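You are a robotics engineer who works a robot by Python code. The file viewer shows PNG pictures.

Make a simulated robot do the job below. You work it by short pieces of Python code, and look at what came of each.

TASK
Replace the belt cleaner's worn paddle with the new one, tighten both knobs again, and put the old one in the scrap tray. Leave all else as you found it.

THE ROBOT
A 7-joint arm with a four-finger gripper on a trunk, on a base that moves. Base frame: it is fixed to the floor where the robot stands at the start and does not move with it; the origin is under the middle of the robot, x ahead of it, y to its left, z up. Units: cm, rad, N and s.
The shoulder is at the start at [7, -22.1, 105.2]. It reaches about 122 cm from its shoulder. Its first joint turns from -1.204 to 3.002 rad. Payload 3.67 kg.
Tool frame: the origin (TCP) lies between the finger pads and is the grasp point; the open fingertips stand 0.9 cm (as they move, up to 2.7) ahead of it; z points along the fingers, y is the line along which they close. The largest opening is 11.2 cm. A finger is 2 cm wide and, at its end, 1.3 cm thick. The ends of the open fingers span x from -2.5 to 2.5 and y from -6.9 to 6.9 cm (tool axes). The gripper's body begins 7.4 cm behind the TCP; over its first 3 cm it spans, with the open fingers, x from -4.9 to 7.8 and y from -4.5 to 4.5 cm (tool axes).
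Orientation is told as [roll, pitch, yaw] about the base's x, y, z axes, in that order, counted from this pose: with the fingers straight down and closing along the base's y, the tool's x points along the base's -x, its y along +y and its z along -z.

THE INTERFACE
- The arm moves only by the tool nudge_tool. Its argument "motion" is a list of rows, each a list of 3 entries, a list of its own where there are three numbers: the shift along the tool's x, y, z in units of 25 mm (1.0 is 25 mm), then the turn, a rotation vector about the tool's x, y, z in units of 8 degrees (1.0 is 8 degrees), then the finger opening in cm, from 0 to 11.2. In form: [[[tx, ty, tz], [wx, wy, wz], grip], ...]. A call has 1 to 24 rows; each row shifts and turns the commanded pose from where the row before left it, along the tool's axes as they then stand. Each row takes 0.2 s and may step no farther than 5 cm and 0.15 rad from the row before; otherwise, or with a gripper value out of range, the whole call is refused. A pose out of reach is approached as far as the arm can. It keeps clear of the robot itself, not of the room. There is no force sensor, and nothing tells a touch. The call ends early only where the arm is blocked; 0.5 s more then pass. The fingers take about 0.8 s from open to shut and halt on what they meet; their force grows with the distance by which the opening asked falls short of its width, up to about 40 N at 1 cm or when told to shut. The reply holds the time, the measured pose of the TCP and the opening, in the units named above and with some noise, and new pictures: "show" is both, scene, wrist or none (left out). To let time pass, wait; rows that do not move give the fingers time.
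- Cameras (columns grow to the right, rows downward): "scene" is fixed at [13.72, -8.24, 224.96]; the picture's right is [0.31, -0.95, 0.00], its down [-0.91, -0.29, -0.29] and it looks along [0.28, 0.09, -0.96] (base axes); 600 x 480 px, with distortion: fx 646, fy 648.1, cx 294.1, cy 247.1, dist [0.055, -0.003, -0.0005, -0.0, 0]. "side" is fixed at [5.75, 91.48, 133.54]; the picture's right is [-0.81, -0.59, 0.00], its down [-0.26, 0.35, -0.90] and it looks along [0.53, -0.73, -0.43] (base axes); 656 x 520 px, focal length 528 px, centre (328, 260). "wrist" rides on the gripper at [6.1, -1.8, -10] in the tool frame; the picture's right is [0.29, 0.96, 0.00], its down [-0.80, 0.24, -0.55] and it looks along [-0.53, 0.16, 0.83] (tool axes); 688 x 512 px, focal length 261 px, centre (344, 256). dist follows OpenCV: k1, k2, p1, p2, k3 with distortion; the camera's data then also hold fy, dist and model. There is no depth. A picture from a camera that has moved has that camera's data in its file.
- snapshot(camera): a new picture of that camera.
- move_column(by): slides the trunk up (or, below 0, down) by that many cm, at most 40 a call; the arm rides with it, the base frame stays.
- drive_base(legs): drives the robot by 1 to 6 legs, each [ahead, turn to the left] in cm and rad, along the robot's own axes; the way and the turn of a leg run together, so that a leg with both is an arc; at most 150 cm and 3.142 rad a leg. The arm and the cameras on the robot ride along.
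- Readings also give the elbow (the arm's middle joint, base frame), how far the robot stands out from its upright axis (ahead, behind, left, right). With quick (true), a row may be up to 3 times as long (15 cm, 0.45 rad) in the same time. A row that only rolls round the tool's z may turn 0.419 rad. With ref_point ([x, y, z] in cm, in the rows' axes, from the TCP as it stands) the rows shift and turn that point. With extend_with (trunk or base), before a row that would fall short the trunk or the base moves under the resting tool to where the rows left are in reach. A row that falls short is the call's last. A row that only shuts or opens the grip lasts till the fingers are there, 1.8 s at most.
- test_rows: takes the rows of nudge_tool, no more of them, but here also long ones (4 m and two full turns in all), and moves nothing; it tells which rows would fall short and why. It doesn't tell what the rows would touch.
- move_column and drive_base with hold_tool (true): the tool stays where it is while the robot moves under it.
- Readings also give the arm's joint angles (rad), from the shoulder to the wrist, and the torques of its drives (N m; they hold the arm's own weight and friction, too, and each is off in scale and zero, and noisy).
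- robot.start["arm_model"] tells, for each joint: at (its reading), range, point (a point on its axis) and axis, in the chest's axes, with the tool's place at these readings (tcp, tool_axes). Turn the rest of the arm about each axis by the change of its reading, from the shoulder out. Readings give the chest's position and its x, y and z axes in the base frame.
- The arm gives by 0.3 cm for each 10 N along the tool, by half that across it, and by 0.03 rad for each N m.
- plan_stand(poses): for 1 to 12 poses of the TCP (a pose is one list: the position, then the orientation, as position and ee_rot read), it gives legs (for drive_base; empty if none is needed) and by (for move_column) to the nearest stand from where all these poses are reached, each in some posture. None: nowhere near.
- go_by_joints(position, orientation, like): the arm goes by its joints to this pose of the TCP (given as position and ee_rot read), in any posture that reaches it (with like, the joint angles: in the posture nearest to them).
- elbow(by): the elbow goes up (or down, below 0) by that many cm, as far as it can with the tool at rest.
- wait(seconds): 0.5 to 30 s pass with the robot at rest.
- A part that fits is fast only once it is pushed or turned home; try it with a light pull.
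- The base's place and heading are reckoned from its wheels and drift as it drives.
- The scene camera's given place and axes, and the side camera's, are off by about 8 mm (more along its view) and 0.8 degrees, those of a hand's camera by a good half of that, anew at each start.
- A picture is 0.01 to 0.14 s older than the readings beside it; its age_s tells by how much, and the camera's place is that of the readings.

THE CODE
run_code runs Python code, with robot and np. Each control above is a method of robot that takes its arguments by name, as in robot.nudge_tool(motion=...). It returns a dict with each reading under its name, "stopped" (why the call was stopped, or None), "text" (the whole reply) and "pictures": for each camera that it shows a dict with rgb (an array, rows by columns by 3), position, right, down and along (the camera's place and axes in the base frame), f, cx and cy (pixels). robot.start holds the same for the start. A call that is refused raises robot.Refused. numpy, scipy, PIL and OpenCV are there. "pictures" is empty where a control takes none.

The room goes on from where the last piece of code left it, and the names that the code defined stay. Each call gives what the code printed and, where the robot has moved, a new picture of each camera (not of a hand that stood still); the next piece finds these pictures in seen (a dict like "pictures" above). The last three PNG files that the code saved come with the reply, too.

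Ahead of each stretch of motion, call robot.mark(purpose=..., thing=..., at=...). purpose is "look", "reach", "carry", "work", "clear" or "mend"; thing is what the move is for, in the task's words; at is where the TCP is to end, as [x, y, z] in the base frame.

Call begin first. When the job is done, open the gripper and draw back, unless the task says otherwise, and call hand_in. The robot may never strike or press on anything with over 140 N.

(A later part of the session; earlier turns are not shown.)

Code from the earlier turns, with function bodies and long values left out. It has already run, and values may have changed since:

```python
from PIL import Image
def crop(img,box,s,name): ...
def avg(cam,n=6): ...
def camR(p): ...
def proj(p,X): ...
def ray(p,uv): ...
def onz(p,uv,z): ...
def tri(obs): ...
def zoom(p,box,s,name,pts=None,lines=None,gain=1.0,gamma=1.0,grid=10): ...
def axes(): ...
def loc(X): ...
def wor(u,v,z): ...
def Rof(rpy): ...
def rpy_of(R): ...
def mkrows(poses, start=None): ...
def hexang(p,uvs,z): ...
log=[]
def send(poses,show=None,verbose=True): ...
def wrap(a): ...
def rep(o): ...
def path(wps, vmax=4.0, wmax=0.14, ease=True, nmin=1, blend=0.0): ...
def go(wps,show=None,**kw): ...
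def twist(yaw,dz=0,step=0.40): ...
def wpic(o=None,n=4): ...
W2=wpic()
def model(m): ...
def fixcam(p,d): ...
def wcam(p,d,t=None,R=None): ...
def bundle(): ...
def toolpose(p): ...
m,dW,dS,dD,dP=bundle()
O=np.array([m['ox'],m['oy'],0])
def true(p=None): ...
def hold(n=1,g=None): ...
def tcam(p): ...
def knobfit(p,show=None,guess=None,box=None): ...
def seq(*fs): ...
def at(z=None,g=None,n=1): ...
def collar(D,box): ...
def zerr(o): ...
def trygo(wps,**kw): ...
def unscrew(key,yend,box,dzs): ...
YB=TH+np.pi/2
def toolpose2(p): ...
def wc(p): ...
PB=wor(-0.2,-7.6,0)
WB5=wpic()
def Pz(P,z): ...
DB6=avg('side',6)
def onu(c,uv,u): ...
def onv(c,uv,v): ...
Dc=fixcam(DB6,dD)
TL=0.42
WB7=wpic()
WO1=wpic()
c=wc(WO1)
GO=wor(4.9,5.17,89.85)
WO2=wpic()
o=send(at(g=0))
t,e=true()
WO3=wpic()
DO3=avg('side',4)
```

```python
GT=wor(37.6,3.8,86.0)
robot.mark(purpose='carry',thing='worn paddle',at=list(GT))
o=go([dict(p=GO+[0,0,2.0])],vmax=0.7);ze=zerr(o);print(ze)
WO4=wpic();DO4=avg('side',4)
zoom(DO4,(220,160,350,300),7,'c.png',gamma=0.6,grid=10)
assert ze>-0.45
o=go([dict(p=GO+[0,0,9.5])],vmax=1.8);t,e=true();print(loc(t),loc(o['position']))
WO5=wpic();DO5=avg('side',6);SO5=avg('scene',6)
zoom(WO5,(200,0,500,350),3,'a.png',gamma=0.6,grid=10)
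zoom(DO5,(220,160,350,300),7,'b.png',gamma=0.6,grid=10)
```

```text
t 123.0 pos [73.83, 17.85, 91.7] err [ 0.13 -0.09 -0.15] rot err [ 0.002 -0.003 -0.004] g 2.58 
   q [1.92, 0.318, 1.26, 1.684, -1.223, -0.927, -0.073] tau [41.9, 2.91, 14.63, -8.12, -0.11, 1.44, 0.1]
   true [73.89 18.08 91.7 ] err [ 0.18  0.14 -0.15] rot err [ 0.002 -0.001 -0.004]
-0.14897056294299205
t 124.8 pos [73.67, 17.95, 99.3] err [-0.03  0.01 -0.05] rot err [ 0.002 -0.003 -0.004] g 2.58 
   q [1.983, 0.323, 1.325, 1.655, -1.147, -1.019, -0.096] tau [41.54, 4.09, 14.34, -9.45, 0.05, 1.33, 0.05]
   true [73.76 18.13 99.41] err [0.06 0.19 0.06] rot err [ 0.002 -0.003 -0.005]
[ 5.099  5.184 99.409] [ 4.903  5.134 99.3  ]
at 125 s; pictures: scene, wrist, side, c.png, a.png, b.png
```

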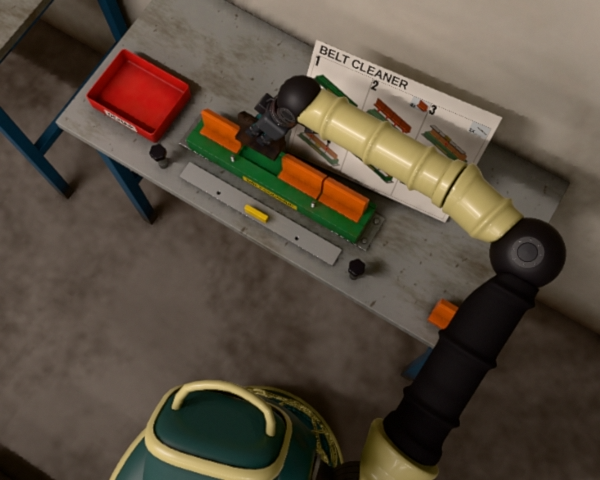

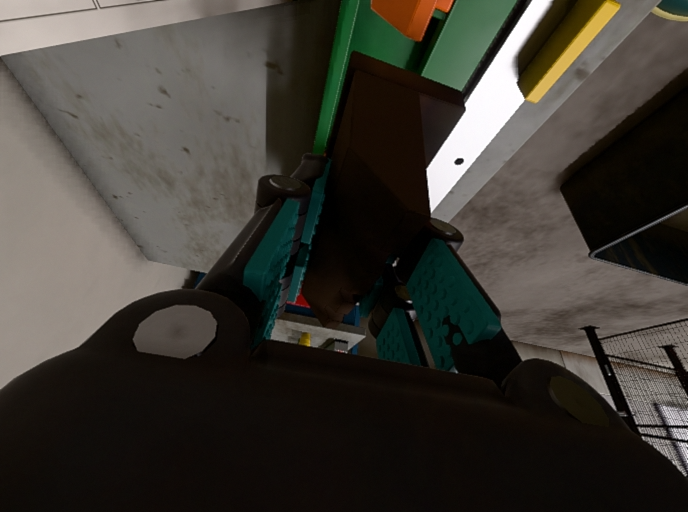

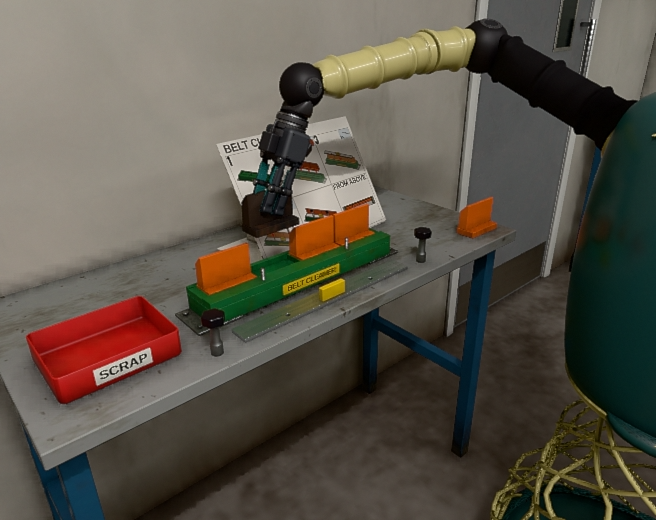

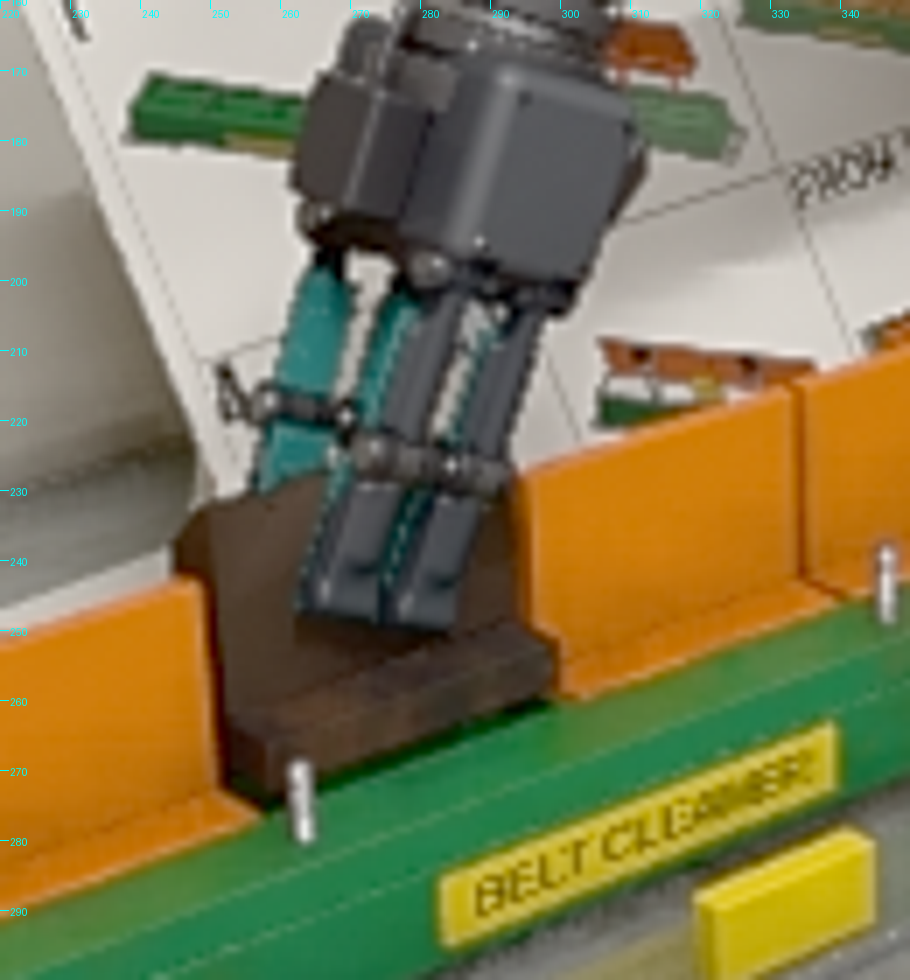

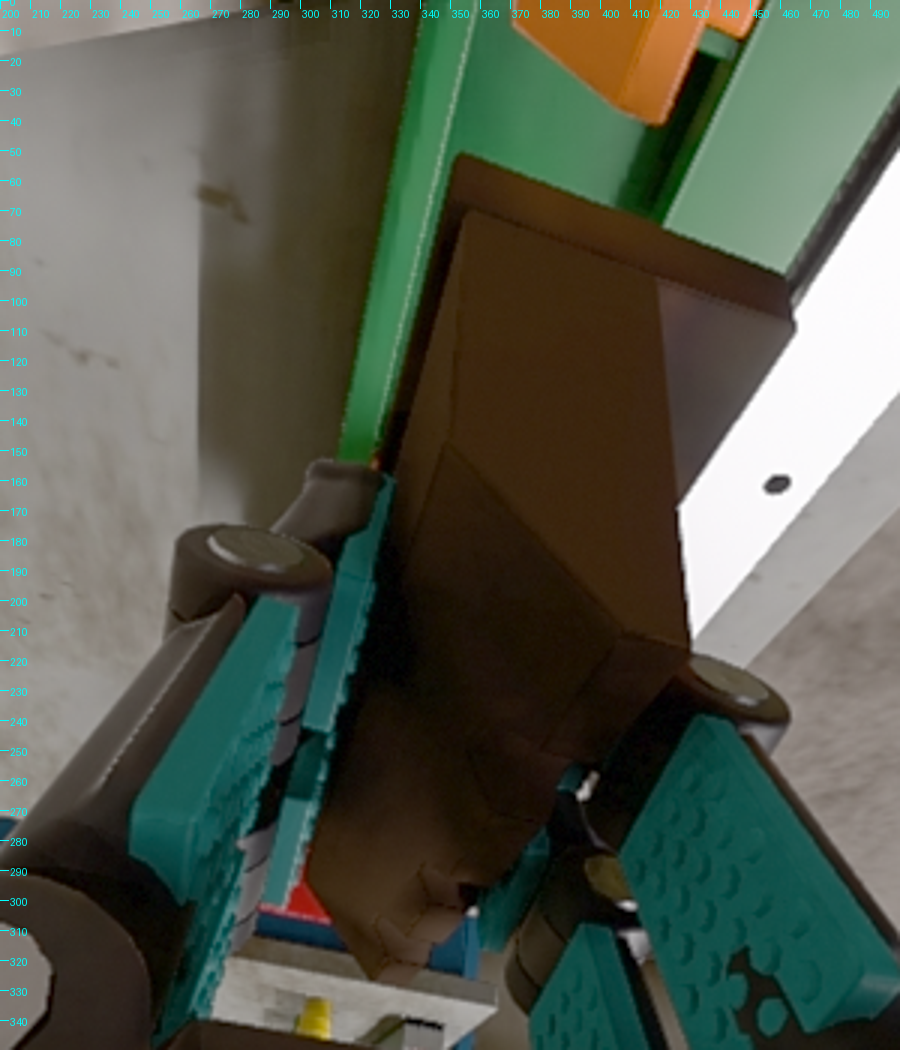

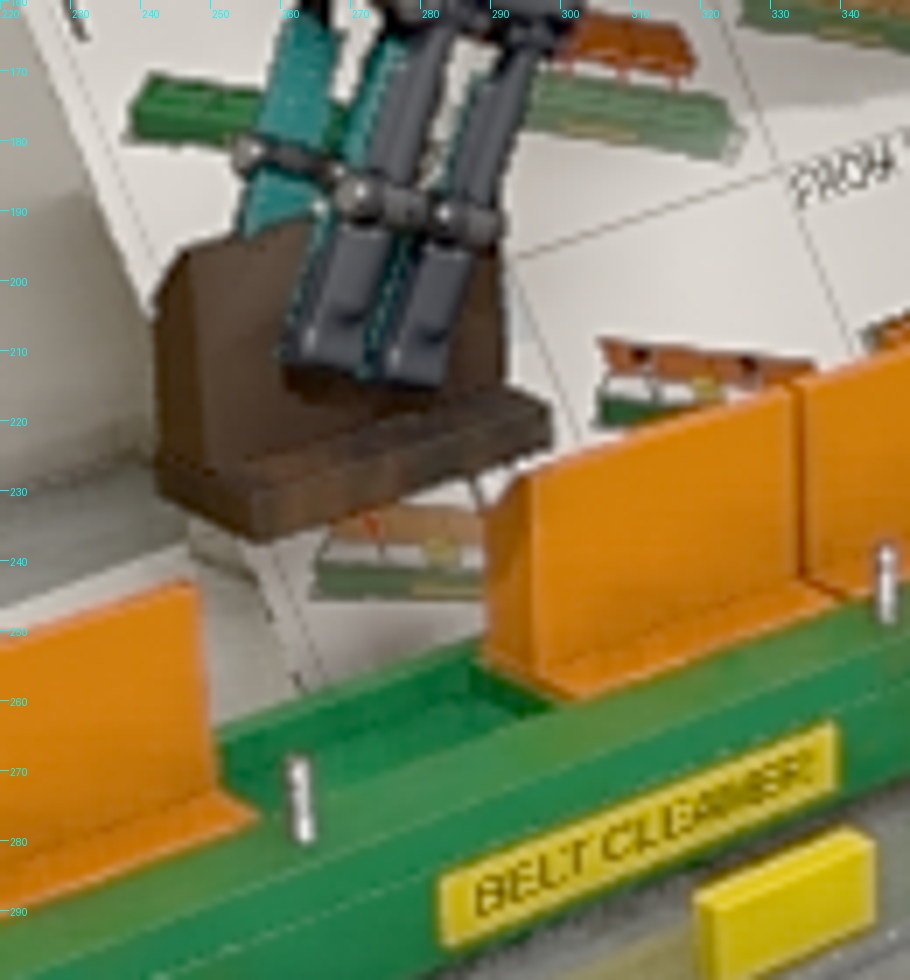

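```python
print(onu(fixcam(DO5,dD),(256.5,237.5),10.75),onu(fixcam(DO5,dD),(256.7,230),10.75))
GT=wor(37.8,4.0,86.0)
wp=[dict(p=wor(31,4.4,99.5),v=4.0),dict(p=Pz(GT,94.5)),dict(p=Pz(GT,87.2),v=2.0)]
ps=path(wp,vmax=3.0,blend=0.8);print(robot.test_rows(motion=mkrows(ps))['text'])
o=send(ps);print(zerr(o),o['elbow'])
WT=wpic();DT=avg('side',4);ST=avg('scene',4)
zoom(DT,(10,200,250,410),4,'b.png',gamma=0.7,grid=10)
zoom(ST,(70,30,250,180),5,'c.png',gamma=0.7,grid=10)
```

```text
[10.75   1.672 93.746] [10.75   1.411 95.362]
every row is in reach
t 128.2 pos [80.18, 50.27, 87.19] err [ 0.16  0.02 -0.01] rot err [ 0.002 -0.003 -0.004] g 2.58 
   q [1.737, -0.375, 1.295, 0.775, -1.108, -1.042, -0.269] tau [43.37, 8.37, 9.57, -8.07, 0.16, 1.22, -0.01]
   true [80.33 50.31 87.11] err [ 0.31  0.06 -0.09] rot err [ 0.001 -0.001 -0.003]
-0.04833739834647588 [53.7, -0.1, 111.64]
at 128 s; pictures: scene, wrist, side, b.png, c.png
```

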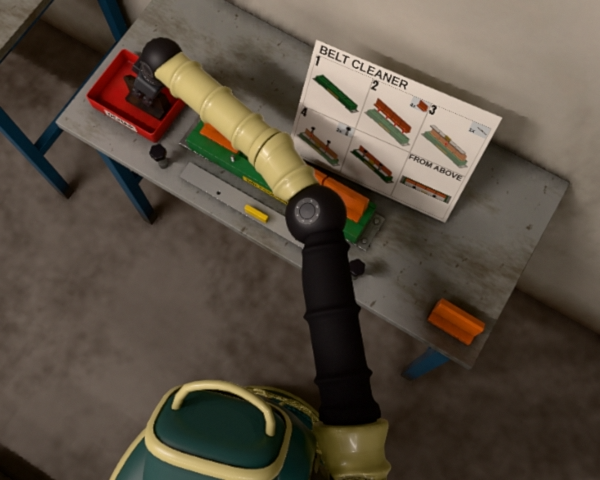

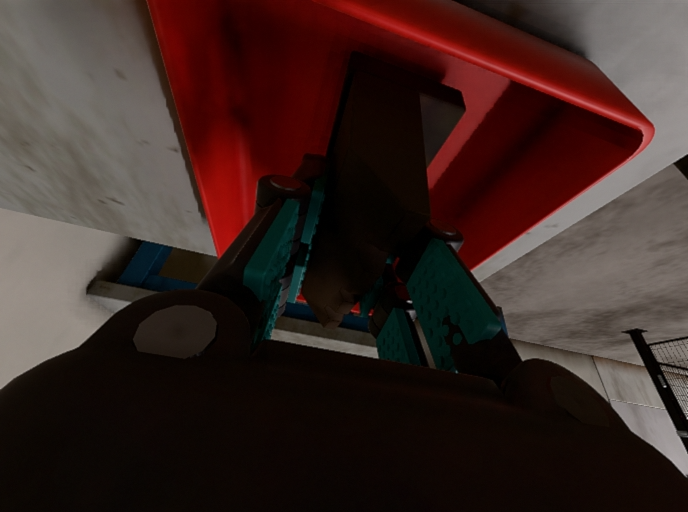

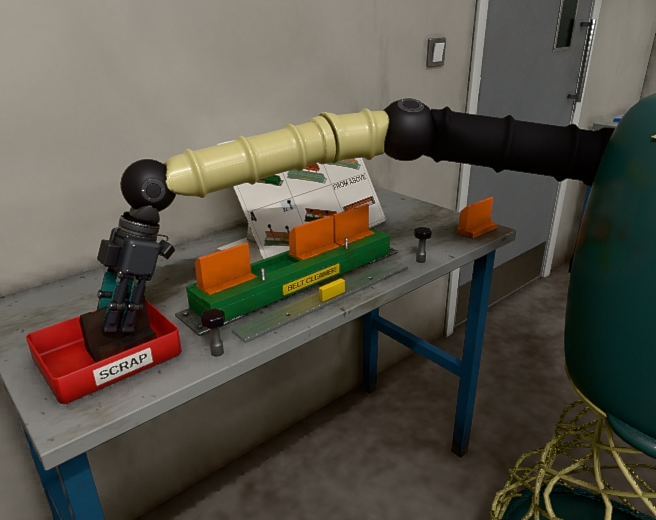

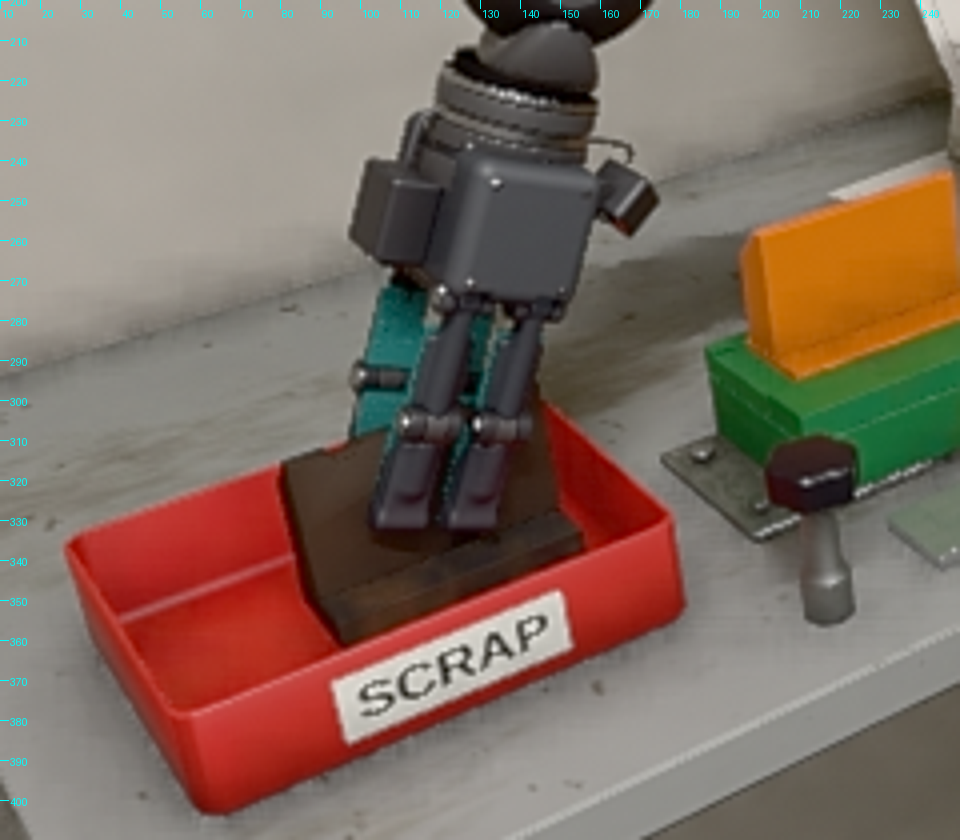

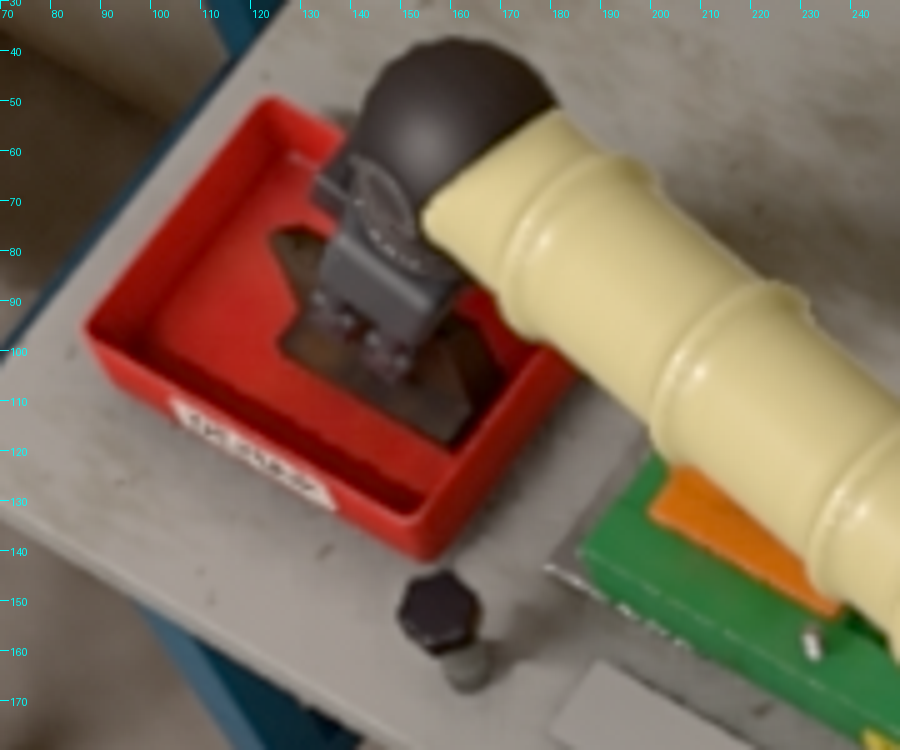

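```python
o=go([dict(p=Pz(GT,85.75))],vmax=0.7);print(zerr(o))
```

```text
t 129.1 pos [80.12, 50.18, 86.29] err [ 0.1  -0.07  0.54] rot err [ 0.003 -0.005 -0.005] g 2.58 
   q [1.728, -0.377, 1.285, 0.773, -1.107, -1.031, -0.271] tau [36.09, 8.16, 5.98, -5.33, -0.24, -0.94, -0.04]
   true [80.21 50.46 86.09] err [0.19 0.22 0.34] rot err [ 0.003 -0.004 -0.004]
0.439398991414393
at 129 s; pictures: scene, wrist, side
```

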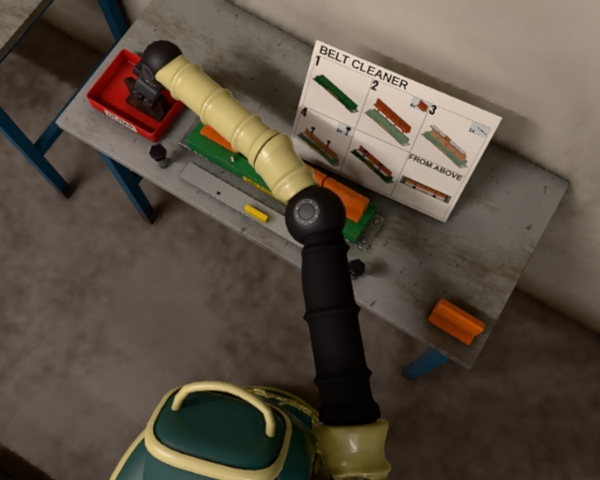

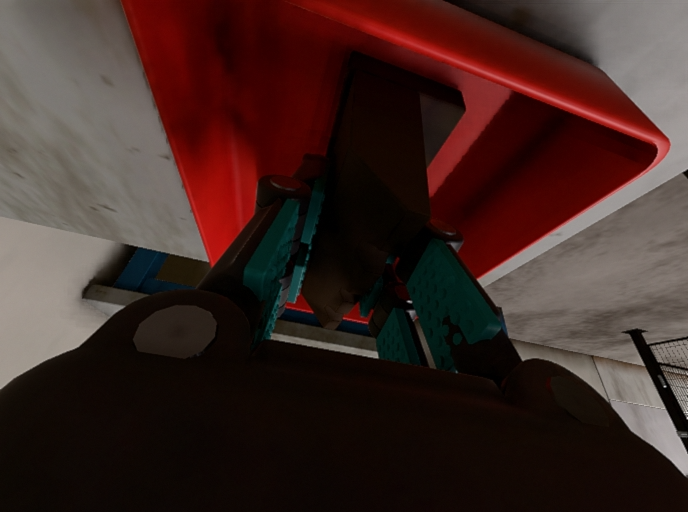

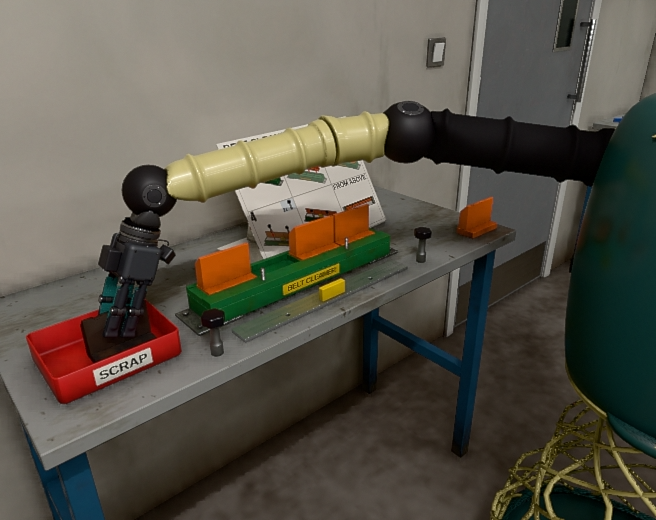

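```python
Dc=fixcam(DB6,dD)
print('door',[onz(Dc,uv,0).round(0) for uv in [(455,335),(545,275)]])
robot.mark(purpose='clear',thing='worn paddle',at=list(Pz(GT,94)))
o=send(seq(lambda:at(z=86.15,g=2.7),lambda:at(g=4.2)),verbose=False)
GN=wor(-51.6,-4.8,85.15)
robot.mark(purpose='reach',thing='new paddle',at=list(GN))
o=go([dict(p=wor(36.5,4,93.5),v=2.2),dict(p=wor(30,4.2,98.5)),dict(p=wor(5.5,3.0,98.5),rp=(0,0))],vmax=4.0,blend=0.6);t,e=true();print(loc(t),loc(o['position']))
WP=wpic();DP=avg('side',6);SP=avg('scene',6)
zoom(WP,(180,40,440,340),3.4,'a.png',gamma=0.6,grid=10)
zoom(DP,(10,200,250,410),4,'b.png',gamma=0.7,grid=10)
```

```text
door [array([  78., -102.,    0.]), array([  61., -185.,    0.])]
t 133.0 pos [71.66, 19.15, 98.42] err [-0.07  0.13 -0.08] rot err [ 0.    -0.006 -0.004] g 4.19 
   q [2.054, 0.119, 1.243, 1.501, -1.063, -1.365, -0.091] tau [38.95, 6.47, 12.21, -10.27, 0.01, 0.16, -0.01]
   true [71.85 19.22 98.39] err [ 0.13  0.2  -0.11] rot err [-0.001 -0.005 -0.004]
[ 5.725  3.079 98.389] [ 5.616  2.904 98.42 ]
at 133 s; pictures: scene, wrist, side, a.png, b.png
```

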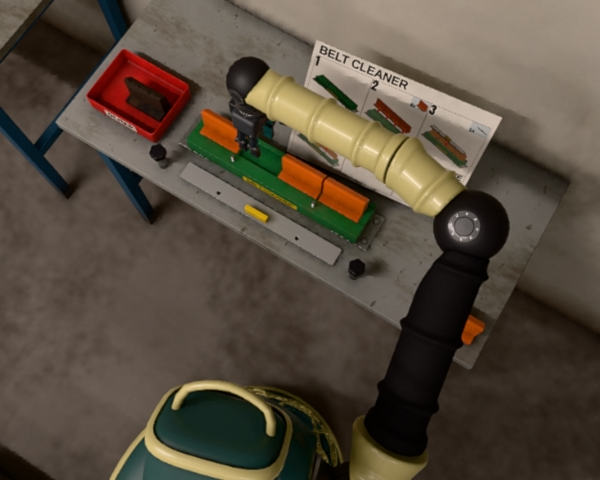

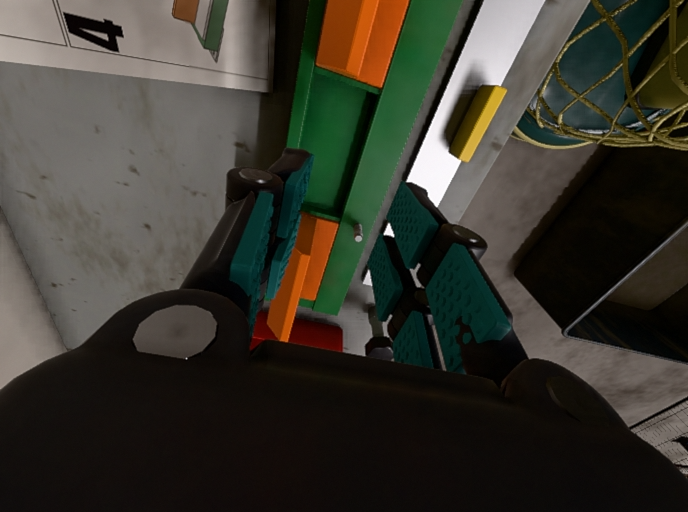

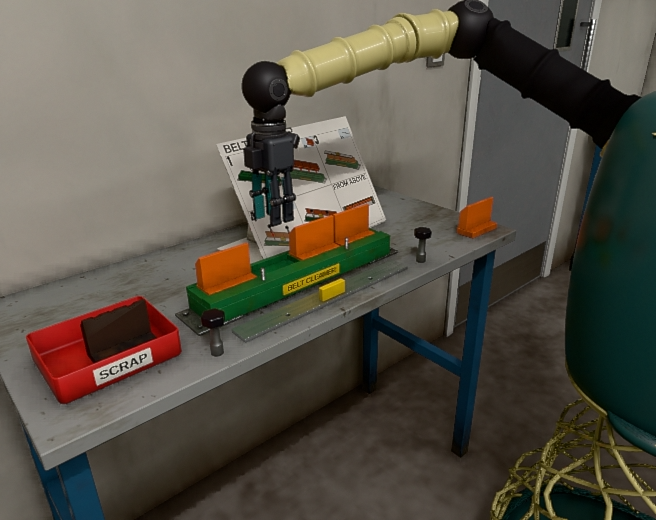

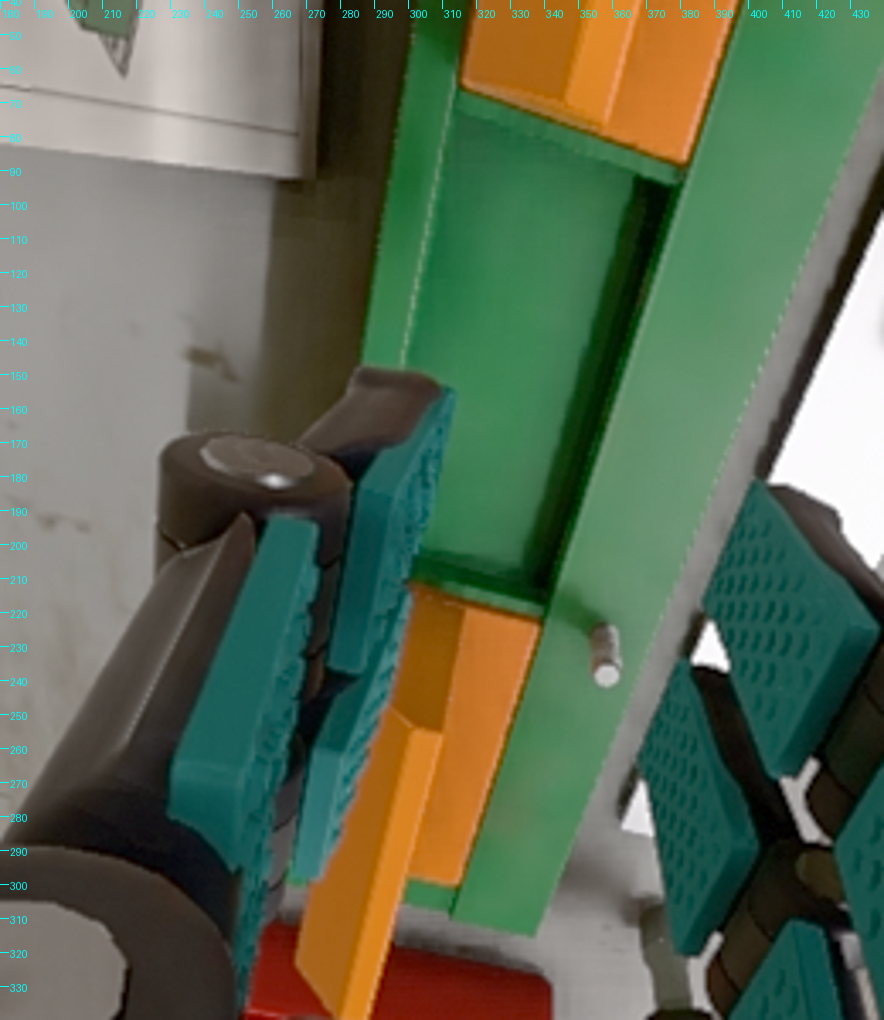

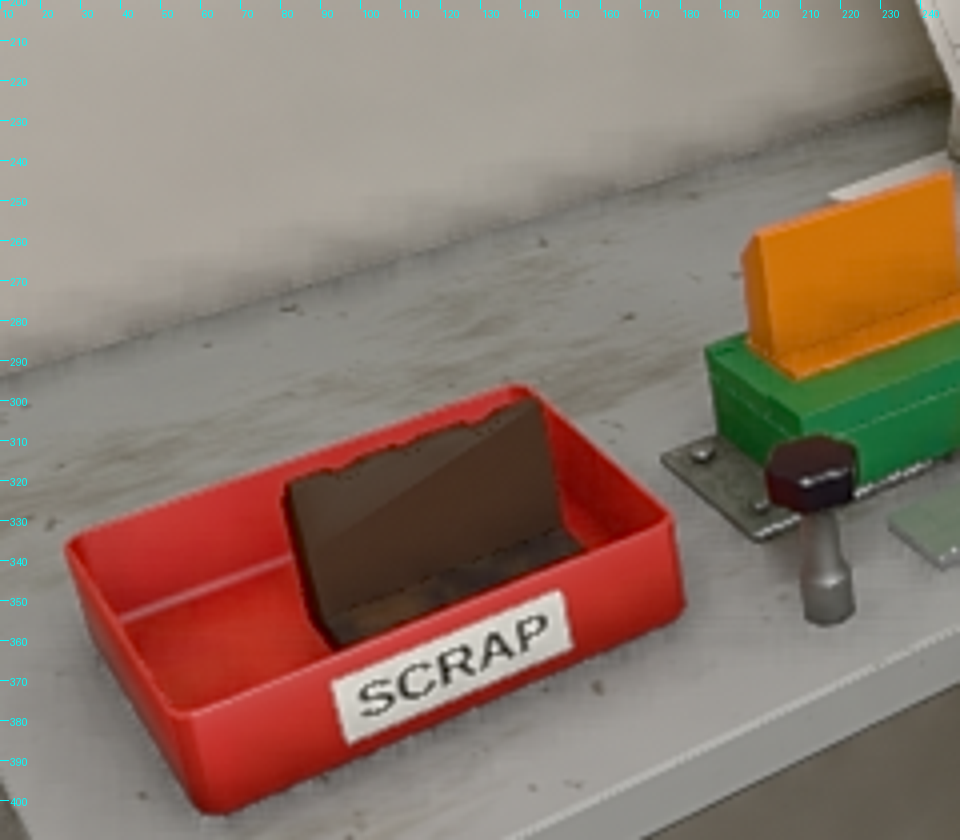

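```python
c=wc(WP)
for n,uv in dict(p3back=(315,66),p3front=(381.5,89),wallR_front=(381,94),wallR_back=(313.5,72),wallback=(297.7,146),wallL_front=(341.5,216.5),p1front=(338.5,222),p1frontL=(315,300.5),studtop=(358.3,238.3)).items():
    print(n,loc(onz(c,uv,85.7 if n!='studtop' else 87.9)))
zoom(WP,(290,50,400,130),9,'a.png',gamma=0.6,grid=10)
zoom(WP,(280,180,380,260),9,'b.png',gamma=0.6,grid=10)
YN=YB-0.035
o=go([dict(p=wor(-40,-3,98.5)),dict(p=Pz(GN,93.0),yaw=YN,g=4.6)],vmax=4.2,blend=0.8);t,e=true();print(loc(t),loc(o['position']),o['elbow'])
WN1=wpic()
zoom(WN1,(220,20,480,340),3.2,'c.png',gamma=0.6,grid=10)
```

```text
p3back [-0.122  6.74  85.7  ]
p3front [-0.151  1.825 85.7  ]
wallR_front [ 0.148  1.75  85.7  ]
wallR_back [ 0.241  6.766 85.7  ]
wallback [ 5.364  6.928 85.7  ]
wallL_front [10.345  1.838 85.7  ]
p1front [10.973  1.955 85.7  ]
p1frontL [21.477  1.869 85.7  ]
studtop [10.972  0.091 87.9  ]
t 137.0 pos [51.09, -34.98, 92.98] err [-0.1  -0.15 -0.02] rot err [-0.002  0.001  0.001] g 4.65 
   q [2.307, 1.319, 1.002, 2.32, -1.347, -1.567, -0.361] tau [18.33, -25.96, 11.59, -4.69, -0.05, 0.02, 0.08]
   true [ 51.1  -34.83  92.82] err [-0.08  0.   -0.18] rot err [-0.003  0.002  0.002]
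[-51.616  -4.883  92.825] [-51.768  -4.859  92.98 ] [20.01, -71.92, 114.36]
at 137 s; pictures: scene, wrist, side, a.png, b.png, c.png
```

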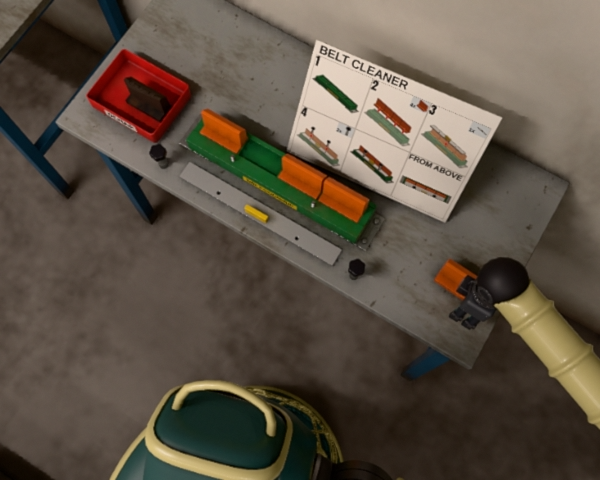

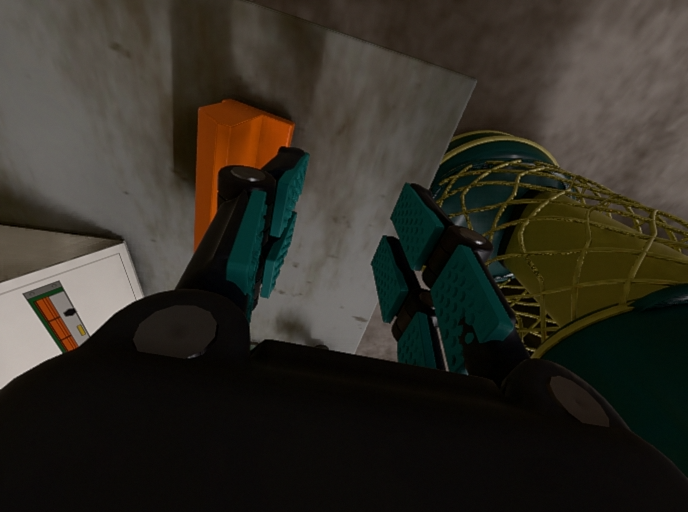

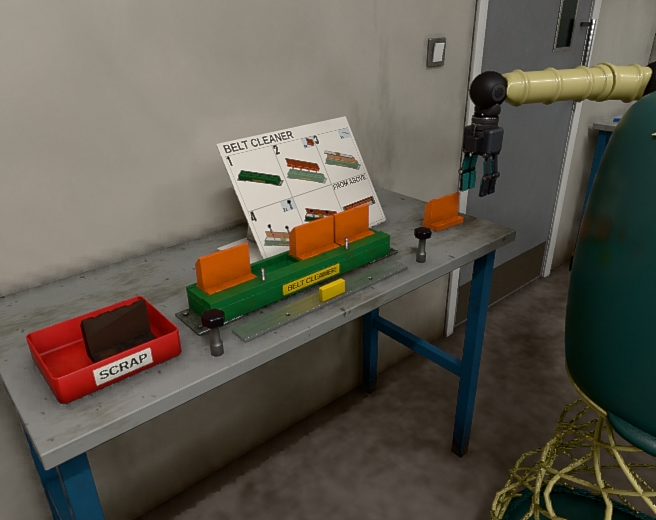

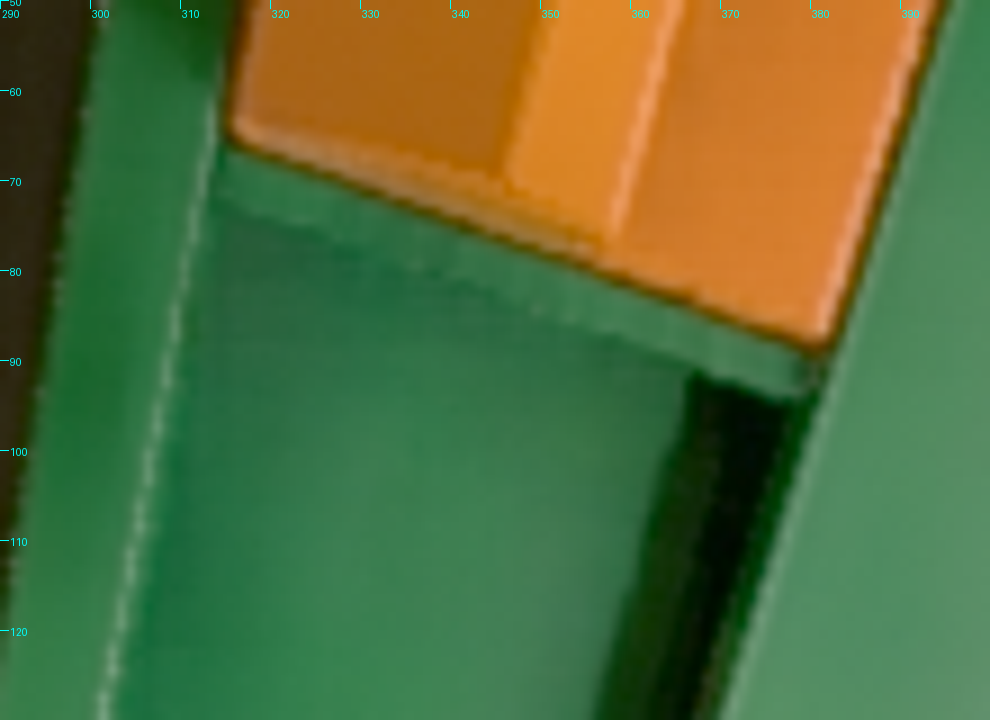

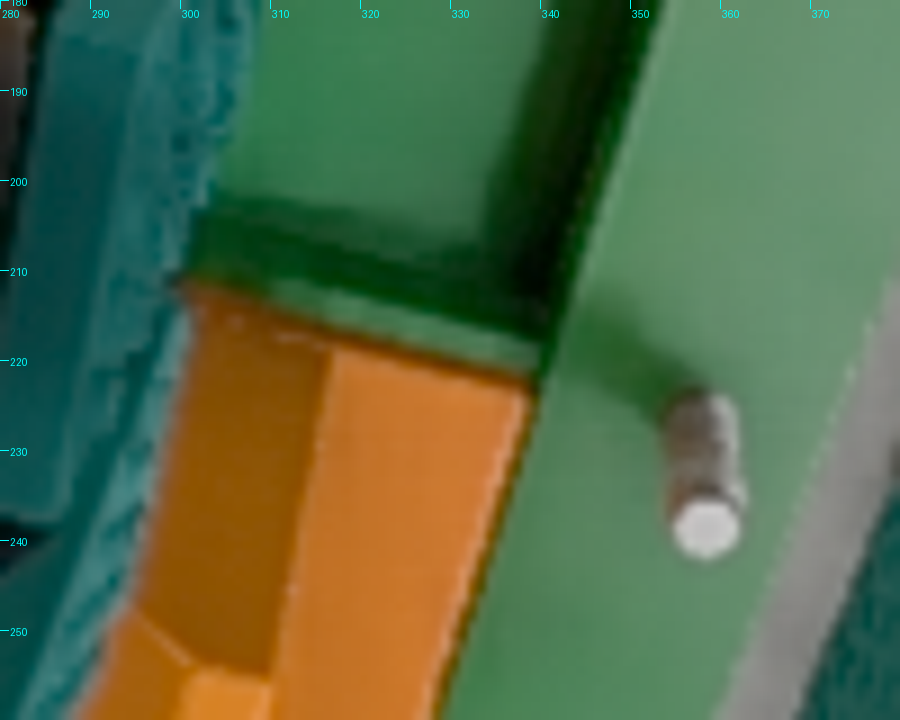

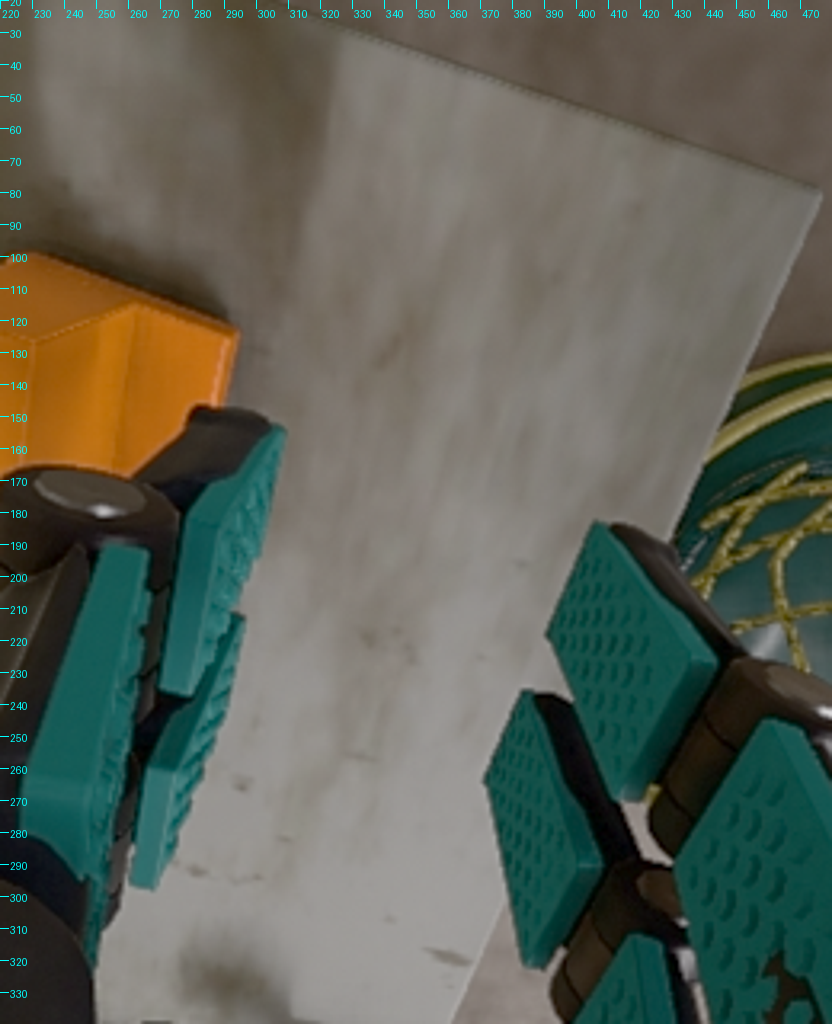

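```python
SN=avg('scene',8);DN=avg('side',8);WN1b=wpic()
for a,b,nm in ((SP,SN,'a.png'),):
    d=np.abs(a['rgb']-b['rgb']).max(2);Image.fromarray(np.clip(d*4,0,255).astype(np.uint8)).resize((900,720)).save(nm)
print('wrist change',np.abs(WN1b['rgb']-WN1['rgb'])[90:260,180:310].mean())
zoom(WN1b,(170,80,330,270),5.5,'b.png',gamma=0.55,grid=10)
a=Image.fromarray(SN['rgb'].astype(np.uint8));
zoom(SN,(420,245,500,325),7,'t1.png',gamma=0.7);zoom(DN,(405,175,485,255),7,'t2.png',gamma=0.7)
im=Image.new('RGB',(1120,560));im.paste(Image.open('t1.png'),(0,0));im.paste(Image.open('t2.png'),(560,0));
import os;os.remove('t1.png');os.remove('t2.png');im.save('c.png')
print(log[-1][1]['text'])
```

```text
wrist change 0.9619079939668175
time_s: 137.0
position: [51.09, -34.98, 92.98]
ee_rot: [-0.002, 0.001, 1.308]
grip_width: 4.65
joint angles: [2.307, 1.319, 1.002, 2.32, -1.347, -1.567, -0.361]
joint torques: [18.33, -25.96, 11.59, -4.69, -0.05, 0.02, 0.08]
elbow: [20.01, -71.92, 114.36]
joints allow a turn about the tool's z of: [3.316, -2.618]
trunk travel left (down, up): [-50.0, 34.0]
robot x, y, heading: [0.02, 0.0, 0.002]
stands out: [56.5, 28.0, 30.0, 80.6]
chest position: [0.02, -0.07, 105.2]
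chest axes: [[1.0, -0.0002, -0.0002], [0.0002, 1.0, 0.0007], [0.0002, -0.0007, 1.0]]
at 137 s; pictures: a.png, b.png, c.png
```

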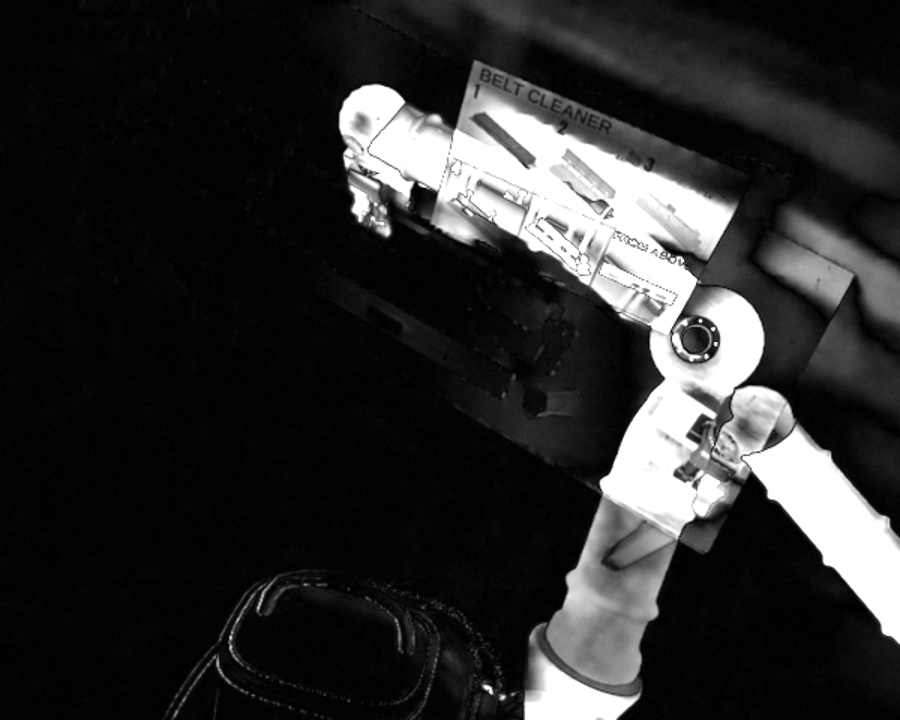

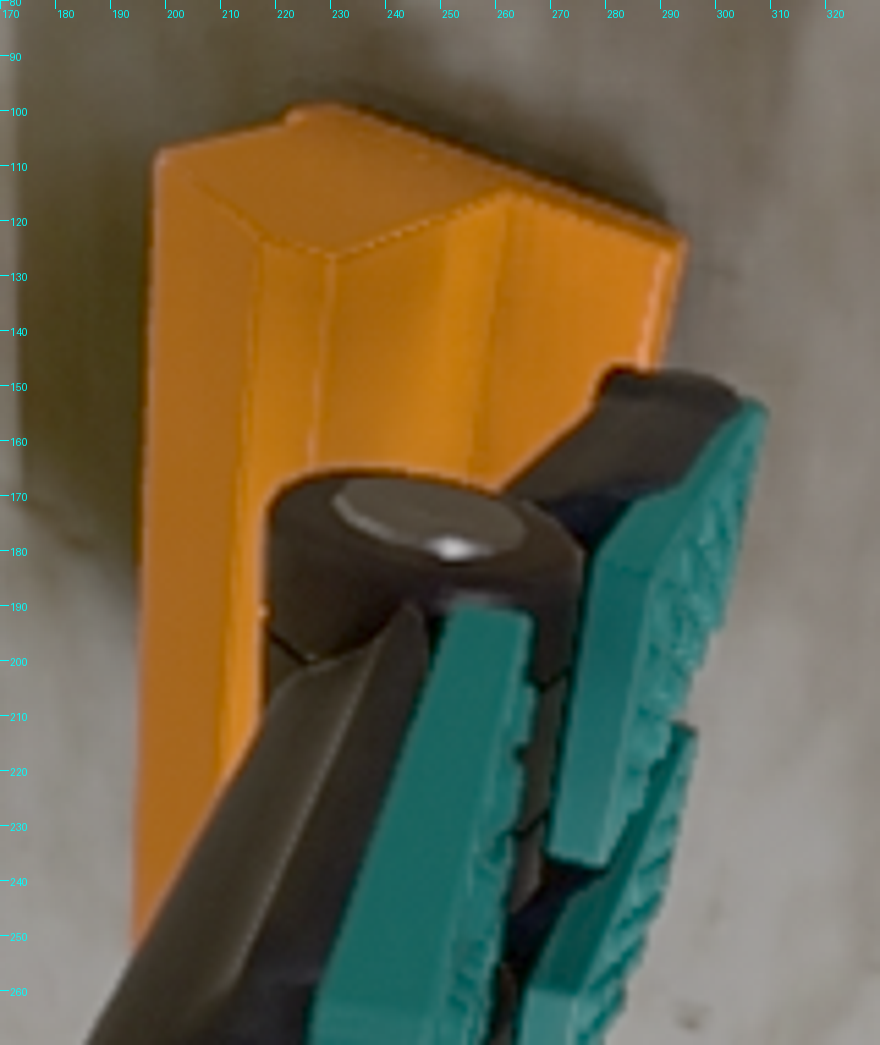

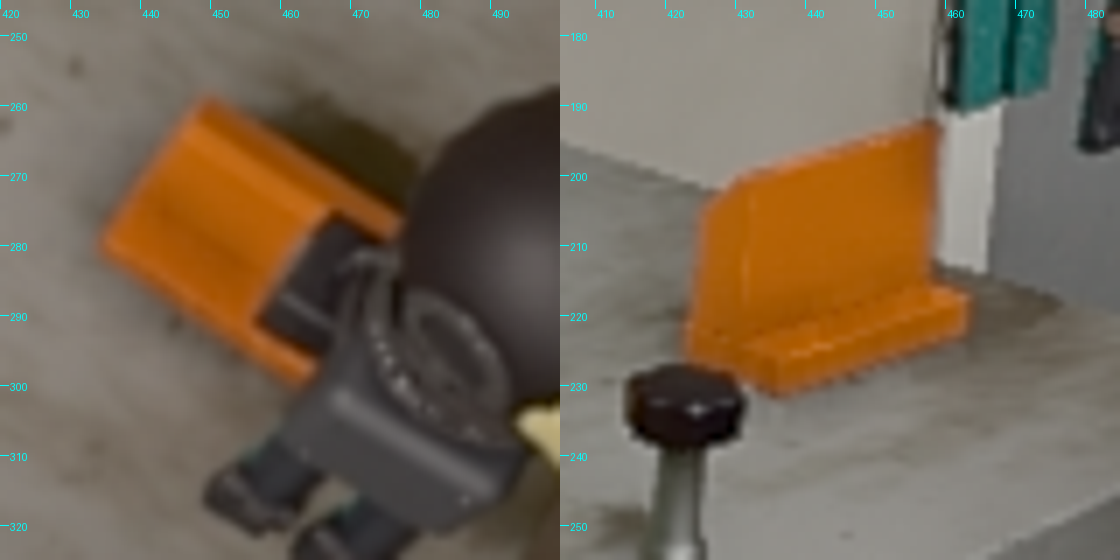

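```python
c=wc(WN1b);Sc=fixcam(SN,dS);Dc=fixcam(DN,dD)
print('top front R',[loc(x) if i==0 else x for i,x in enumerate(tri([(c,(230.5,126.3)),(Dc,(459.3,192.3))]))])
print('foot front R',[loc(x) if i==0 else x for i,x in enumerate(tri([(c,(292.5,124)),(Dc,(463.5,217))]))])
print('top front L',[loc(x) if i==0 else x for i,x in enumerate(tri([(Sc,(446.3,264.5)),(Dc,(431.8,200.3))]))])
print('foot front L',[loc(x) if i==0 else x for i,x in enumerate(tri([(Sc,(434.3,279.5)),(Dc,(436,226.3))]))])
zt=87.65
a,b=loc(onz(c,(198.3,108),zt-1.9)),loc(onz(c,(194.2,250),zt-1.9));print(a,b,np.arctan2(b[1]-a[1],b[0]-a[0]))
a,b=loc(onz(c,(217.3,123.5),zt)),loc(onz(c,(210,218),zt));print(a,b,np.arctan2(b[1]-a[1],b[0]-a[0]))
print(loc(onz(c,(230.5,126.3),zt)),loc(onz(c,(262,114.3),81.63)),loc(onz(c,(292.5,124),81.63)))
```

```text
top front R [array([-53.905,   1.822,  88.042]), [0.2, 0.2]]
foot front R [array([-53.825,  -0.346,  81.695]), [0.17, 0.17]]
top front L [array([-43.437,   2.687,  88.086]), [0.15, 0.15]]
foot front L [array([-43.152,   0.453,  81.664]), [0.16, 0.16]]
[-54.014   4.195  85.75 ] [-44.081   4.923  85.75 ] 0.07314097915492646
[-53.885   2.425  87.65 ] [-48.271   2.902  87.65 ] 0.0847865925418635
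[-53.922   1.765  87.65 ] [-53.975   1.699  81.63 ] [-53.902  -0.485  81.63 ]
at 137 s; pictures: none, as the robot has not moved
```

```python
GN=wor(-48.75,3.4,85.2);YN=YB-0.078
robot.mark(purpose='reach',thing='new paddle',at=list(GN))
o=go([dict(p=Pz(GN,92.0),yaw=YN,g=4.4)],vmax=2.6);t,e=true();print(loc(t),loc(o['position']),o['elbow'])
WN2=wpic()
zoom(WN2,(250,40,450,340),3.4,'c.png',gamma=0.6,grid=10)
```

```text
t 138.3 pos [59.7, -33.76, 91.93] err [-0.12  0.15 -0.07] rot err [ 0.001 -0.004  0.002] g 4.48 
   q [2.225, 1.161, 1.0, 2.135, -1.34, -1.473, -0.375] tau [24.0, -20.05, 12.8, -3.84, -0.03, 0.22, 0.11]
   true [ 59.85 -33.54  92.04] err [0.03 0.38 0.04] rot err [ 0.001 -0.004  0.002]
[-48.374   3.346  92.044] [-48.628   3.25   91.93 ] [26.97, -68.83, 117.84]
at 138 s; pictures: scene, wrist, side, c.png
```

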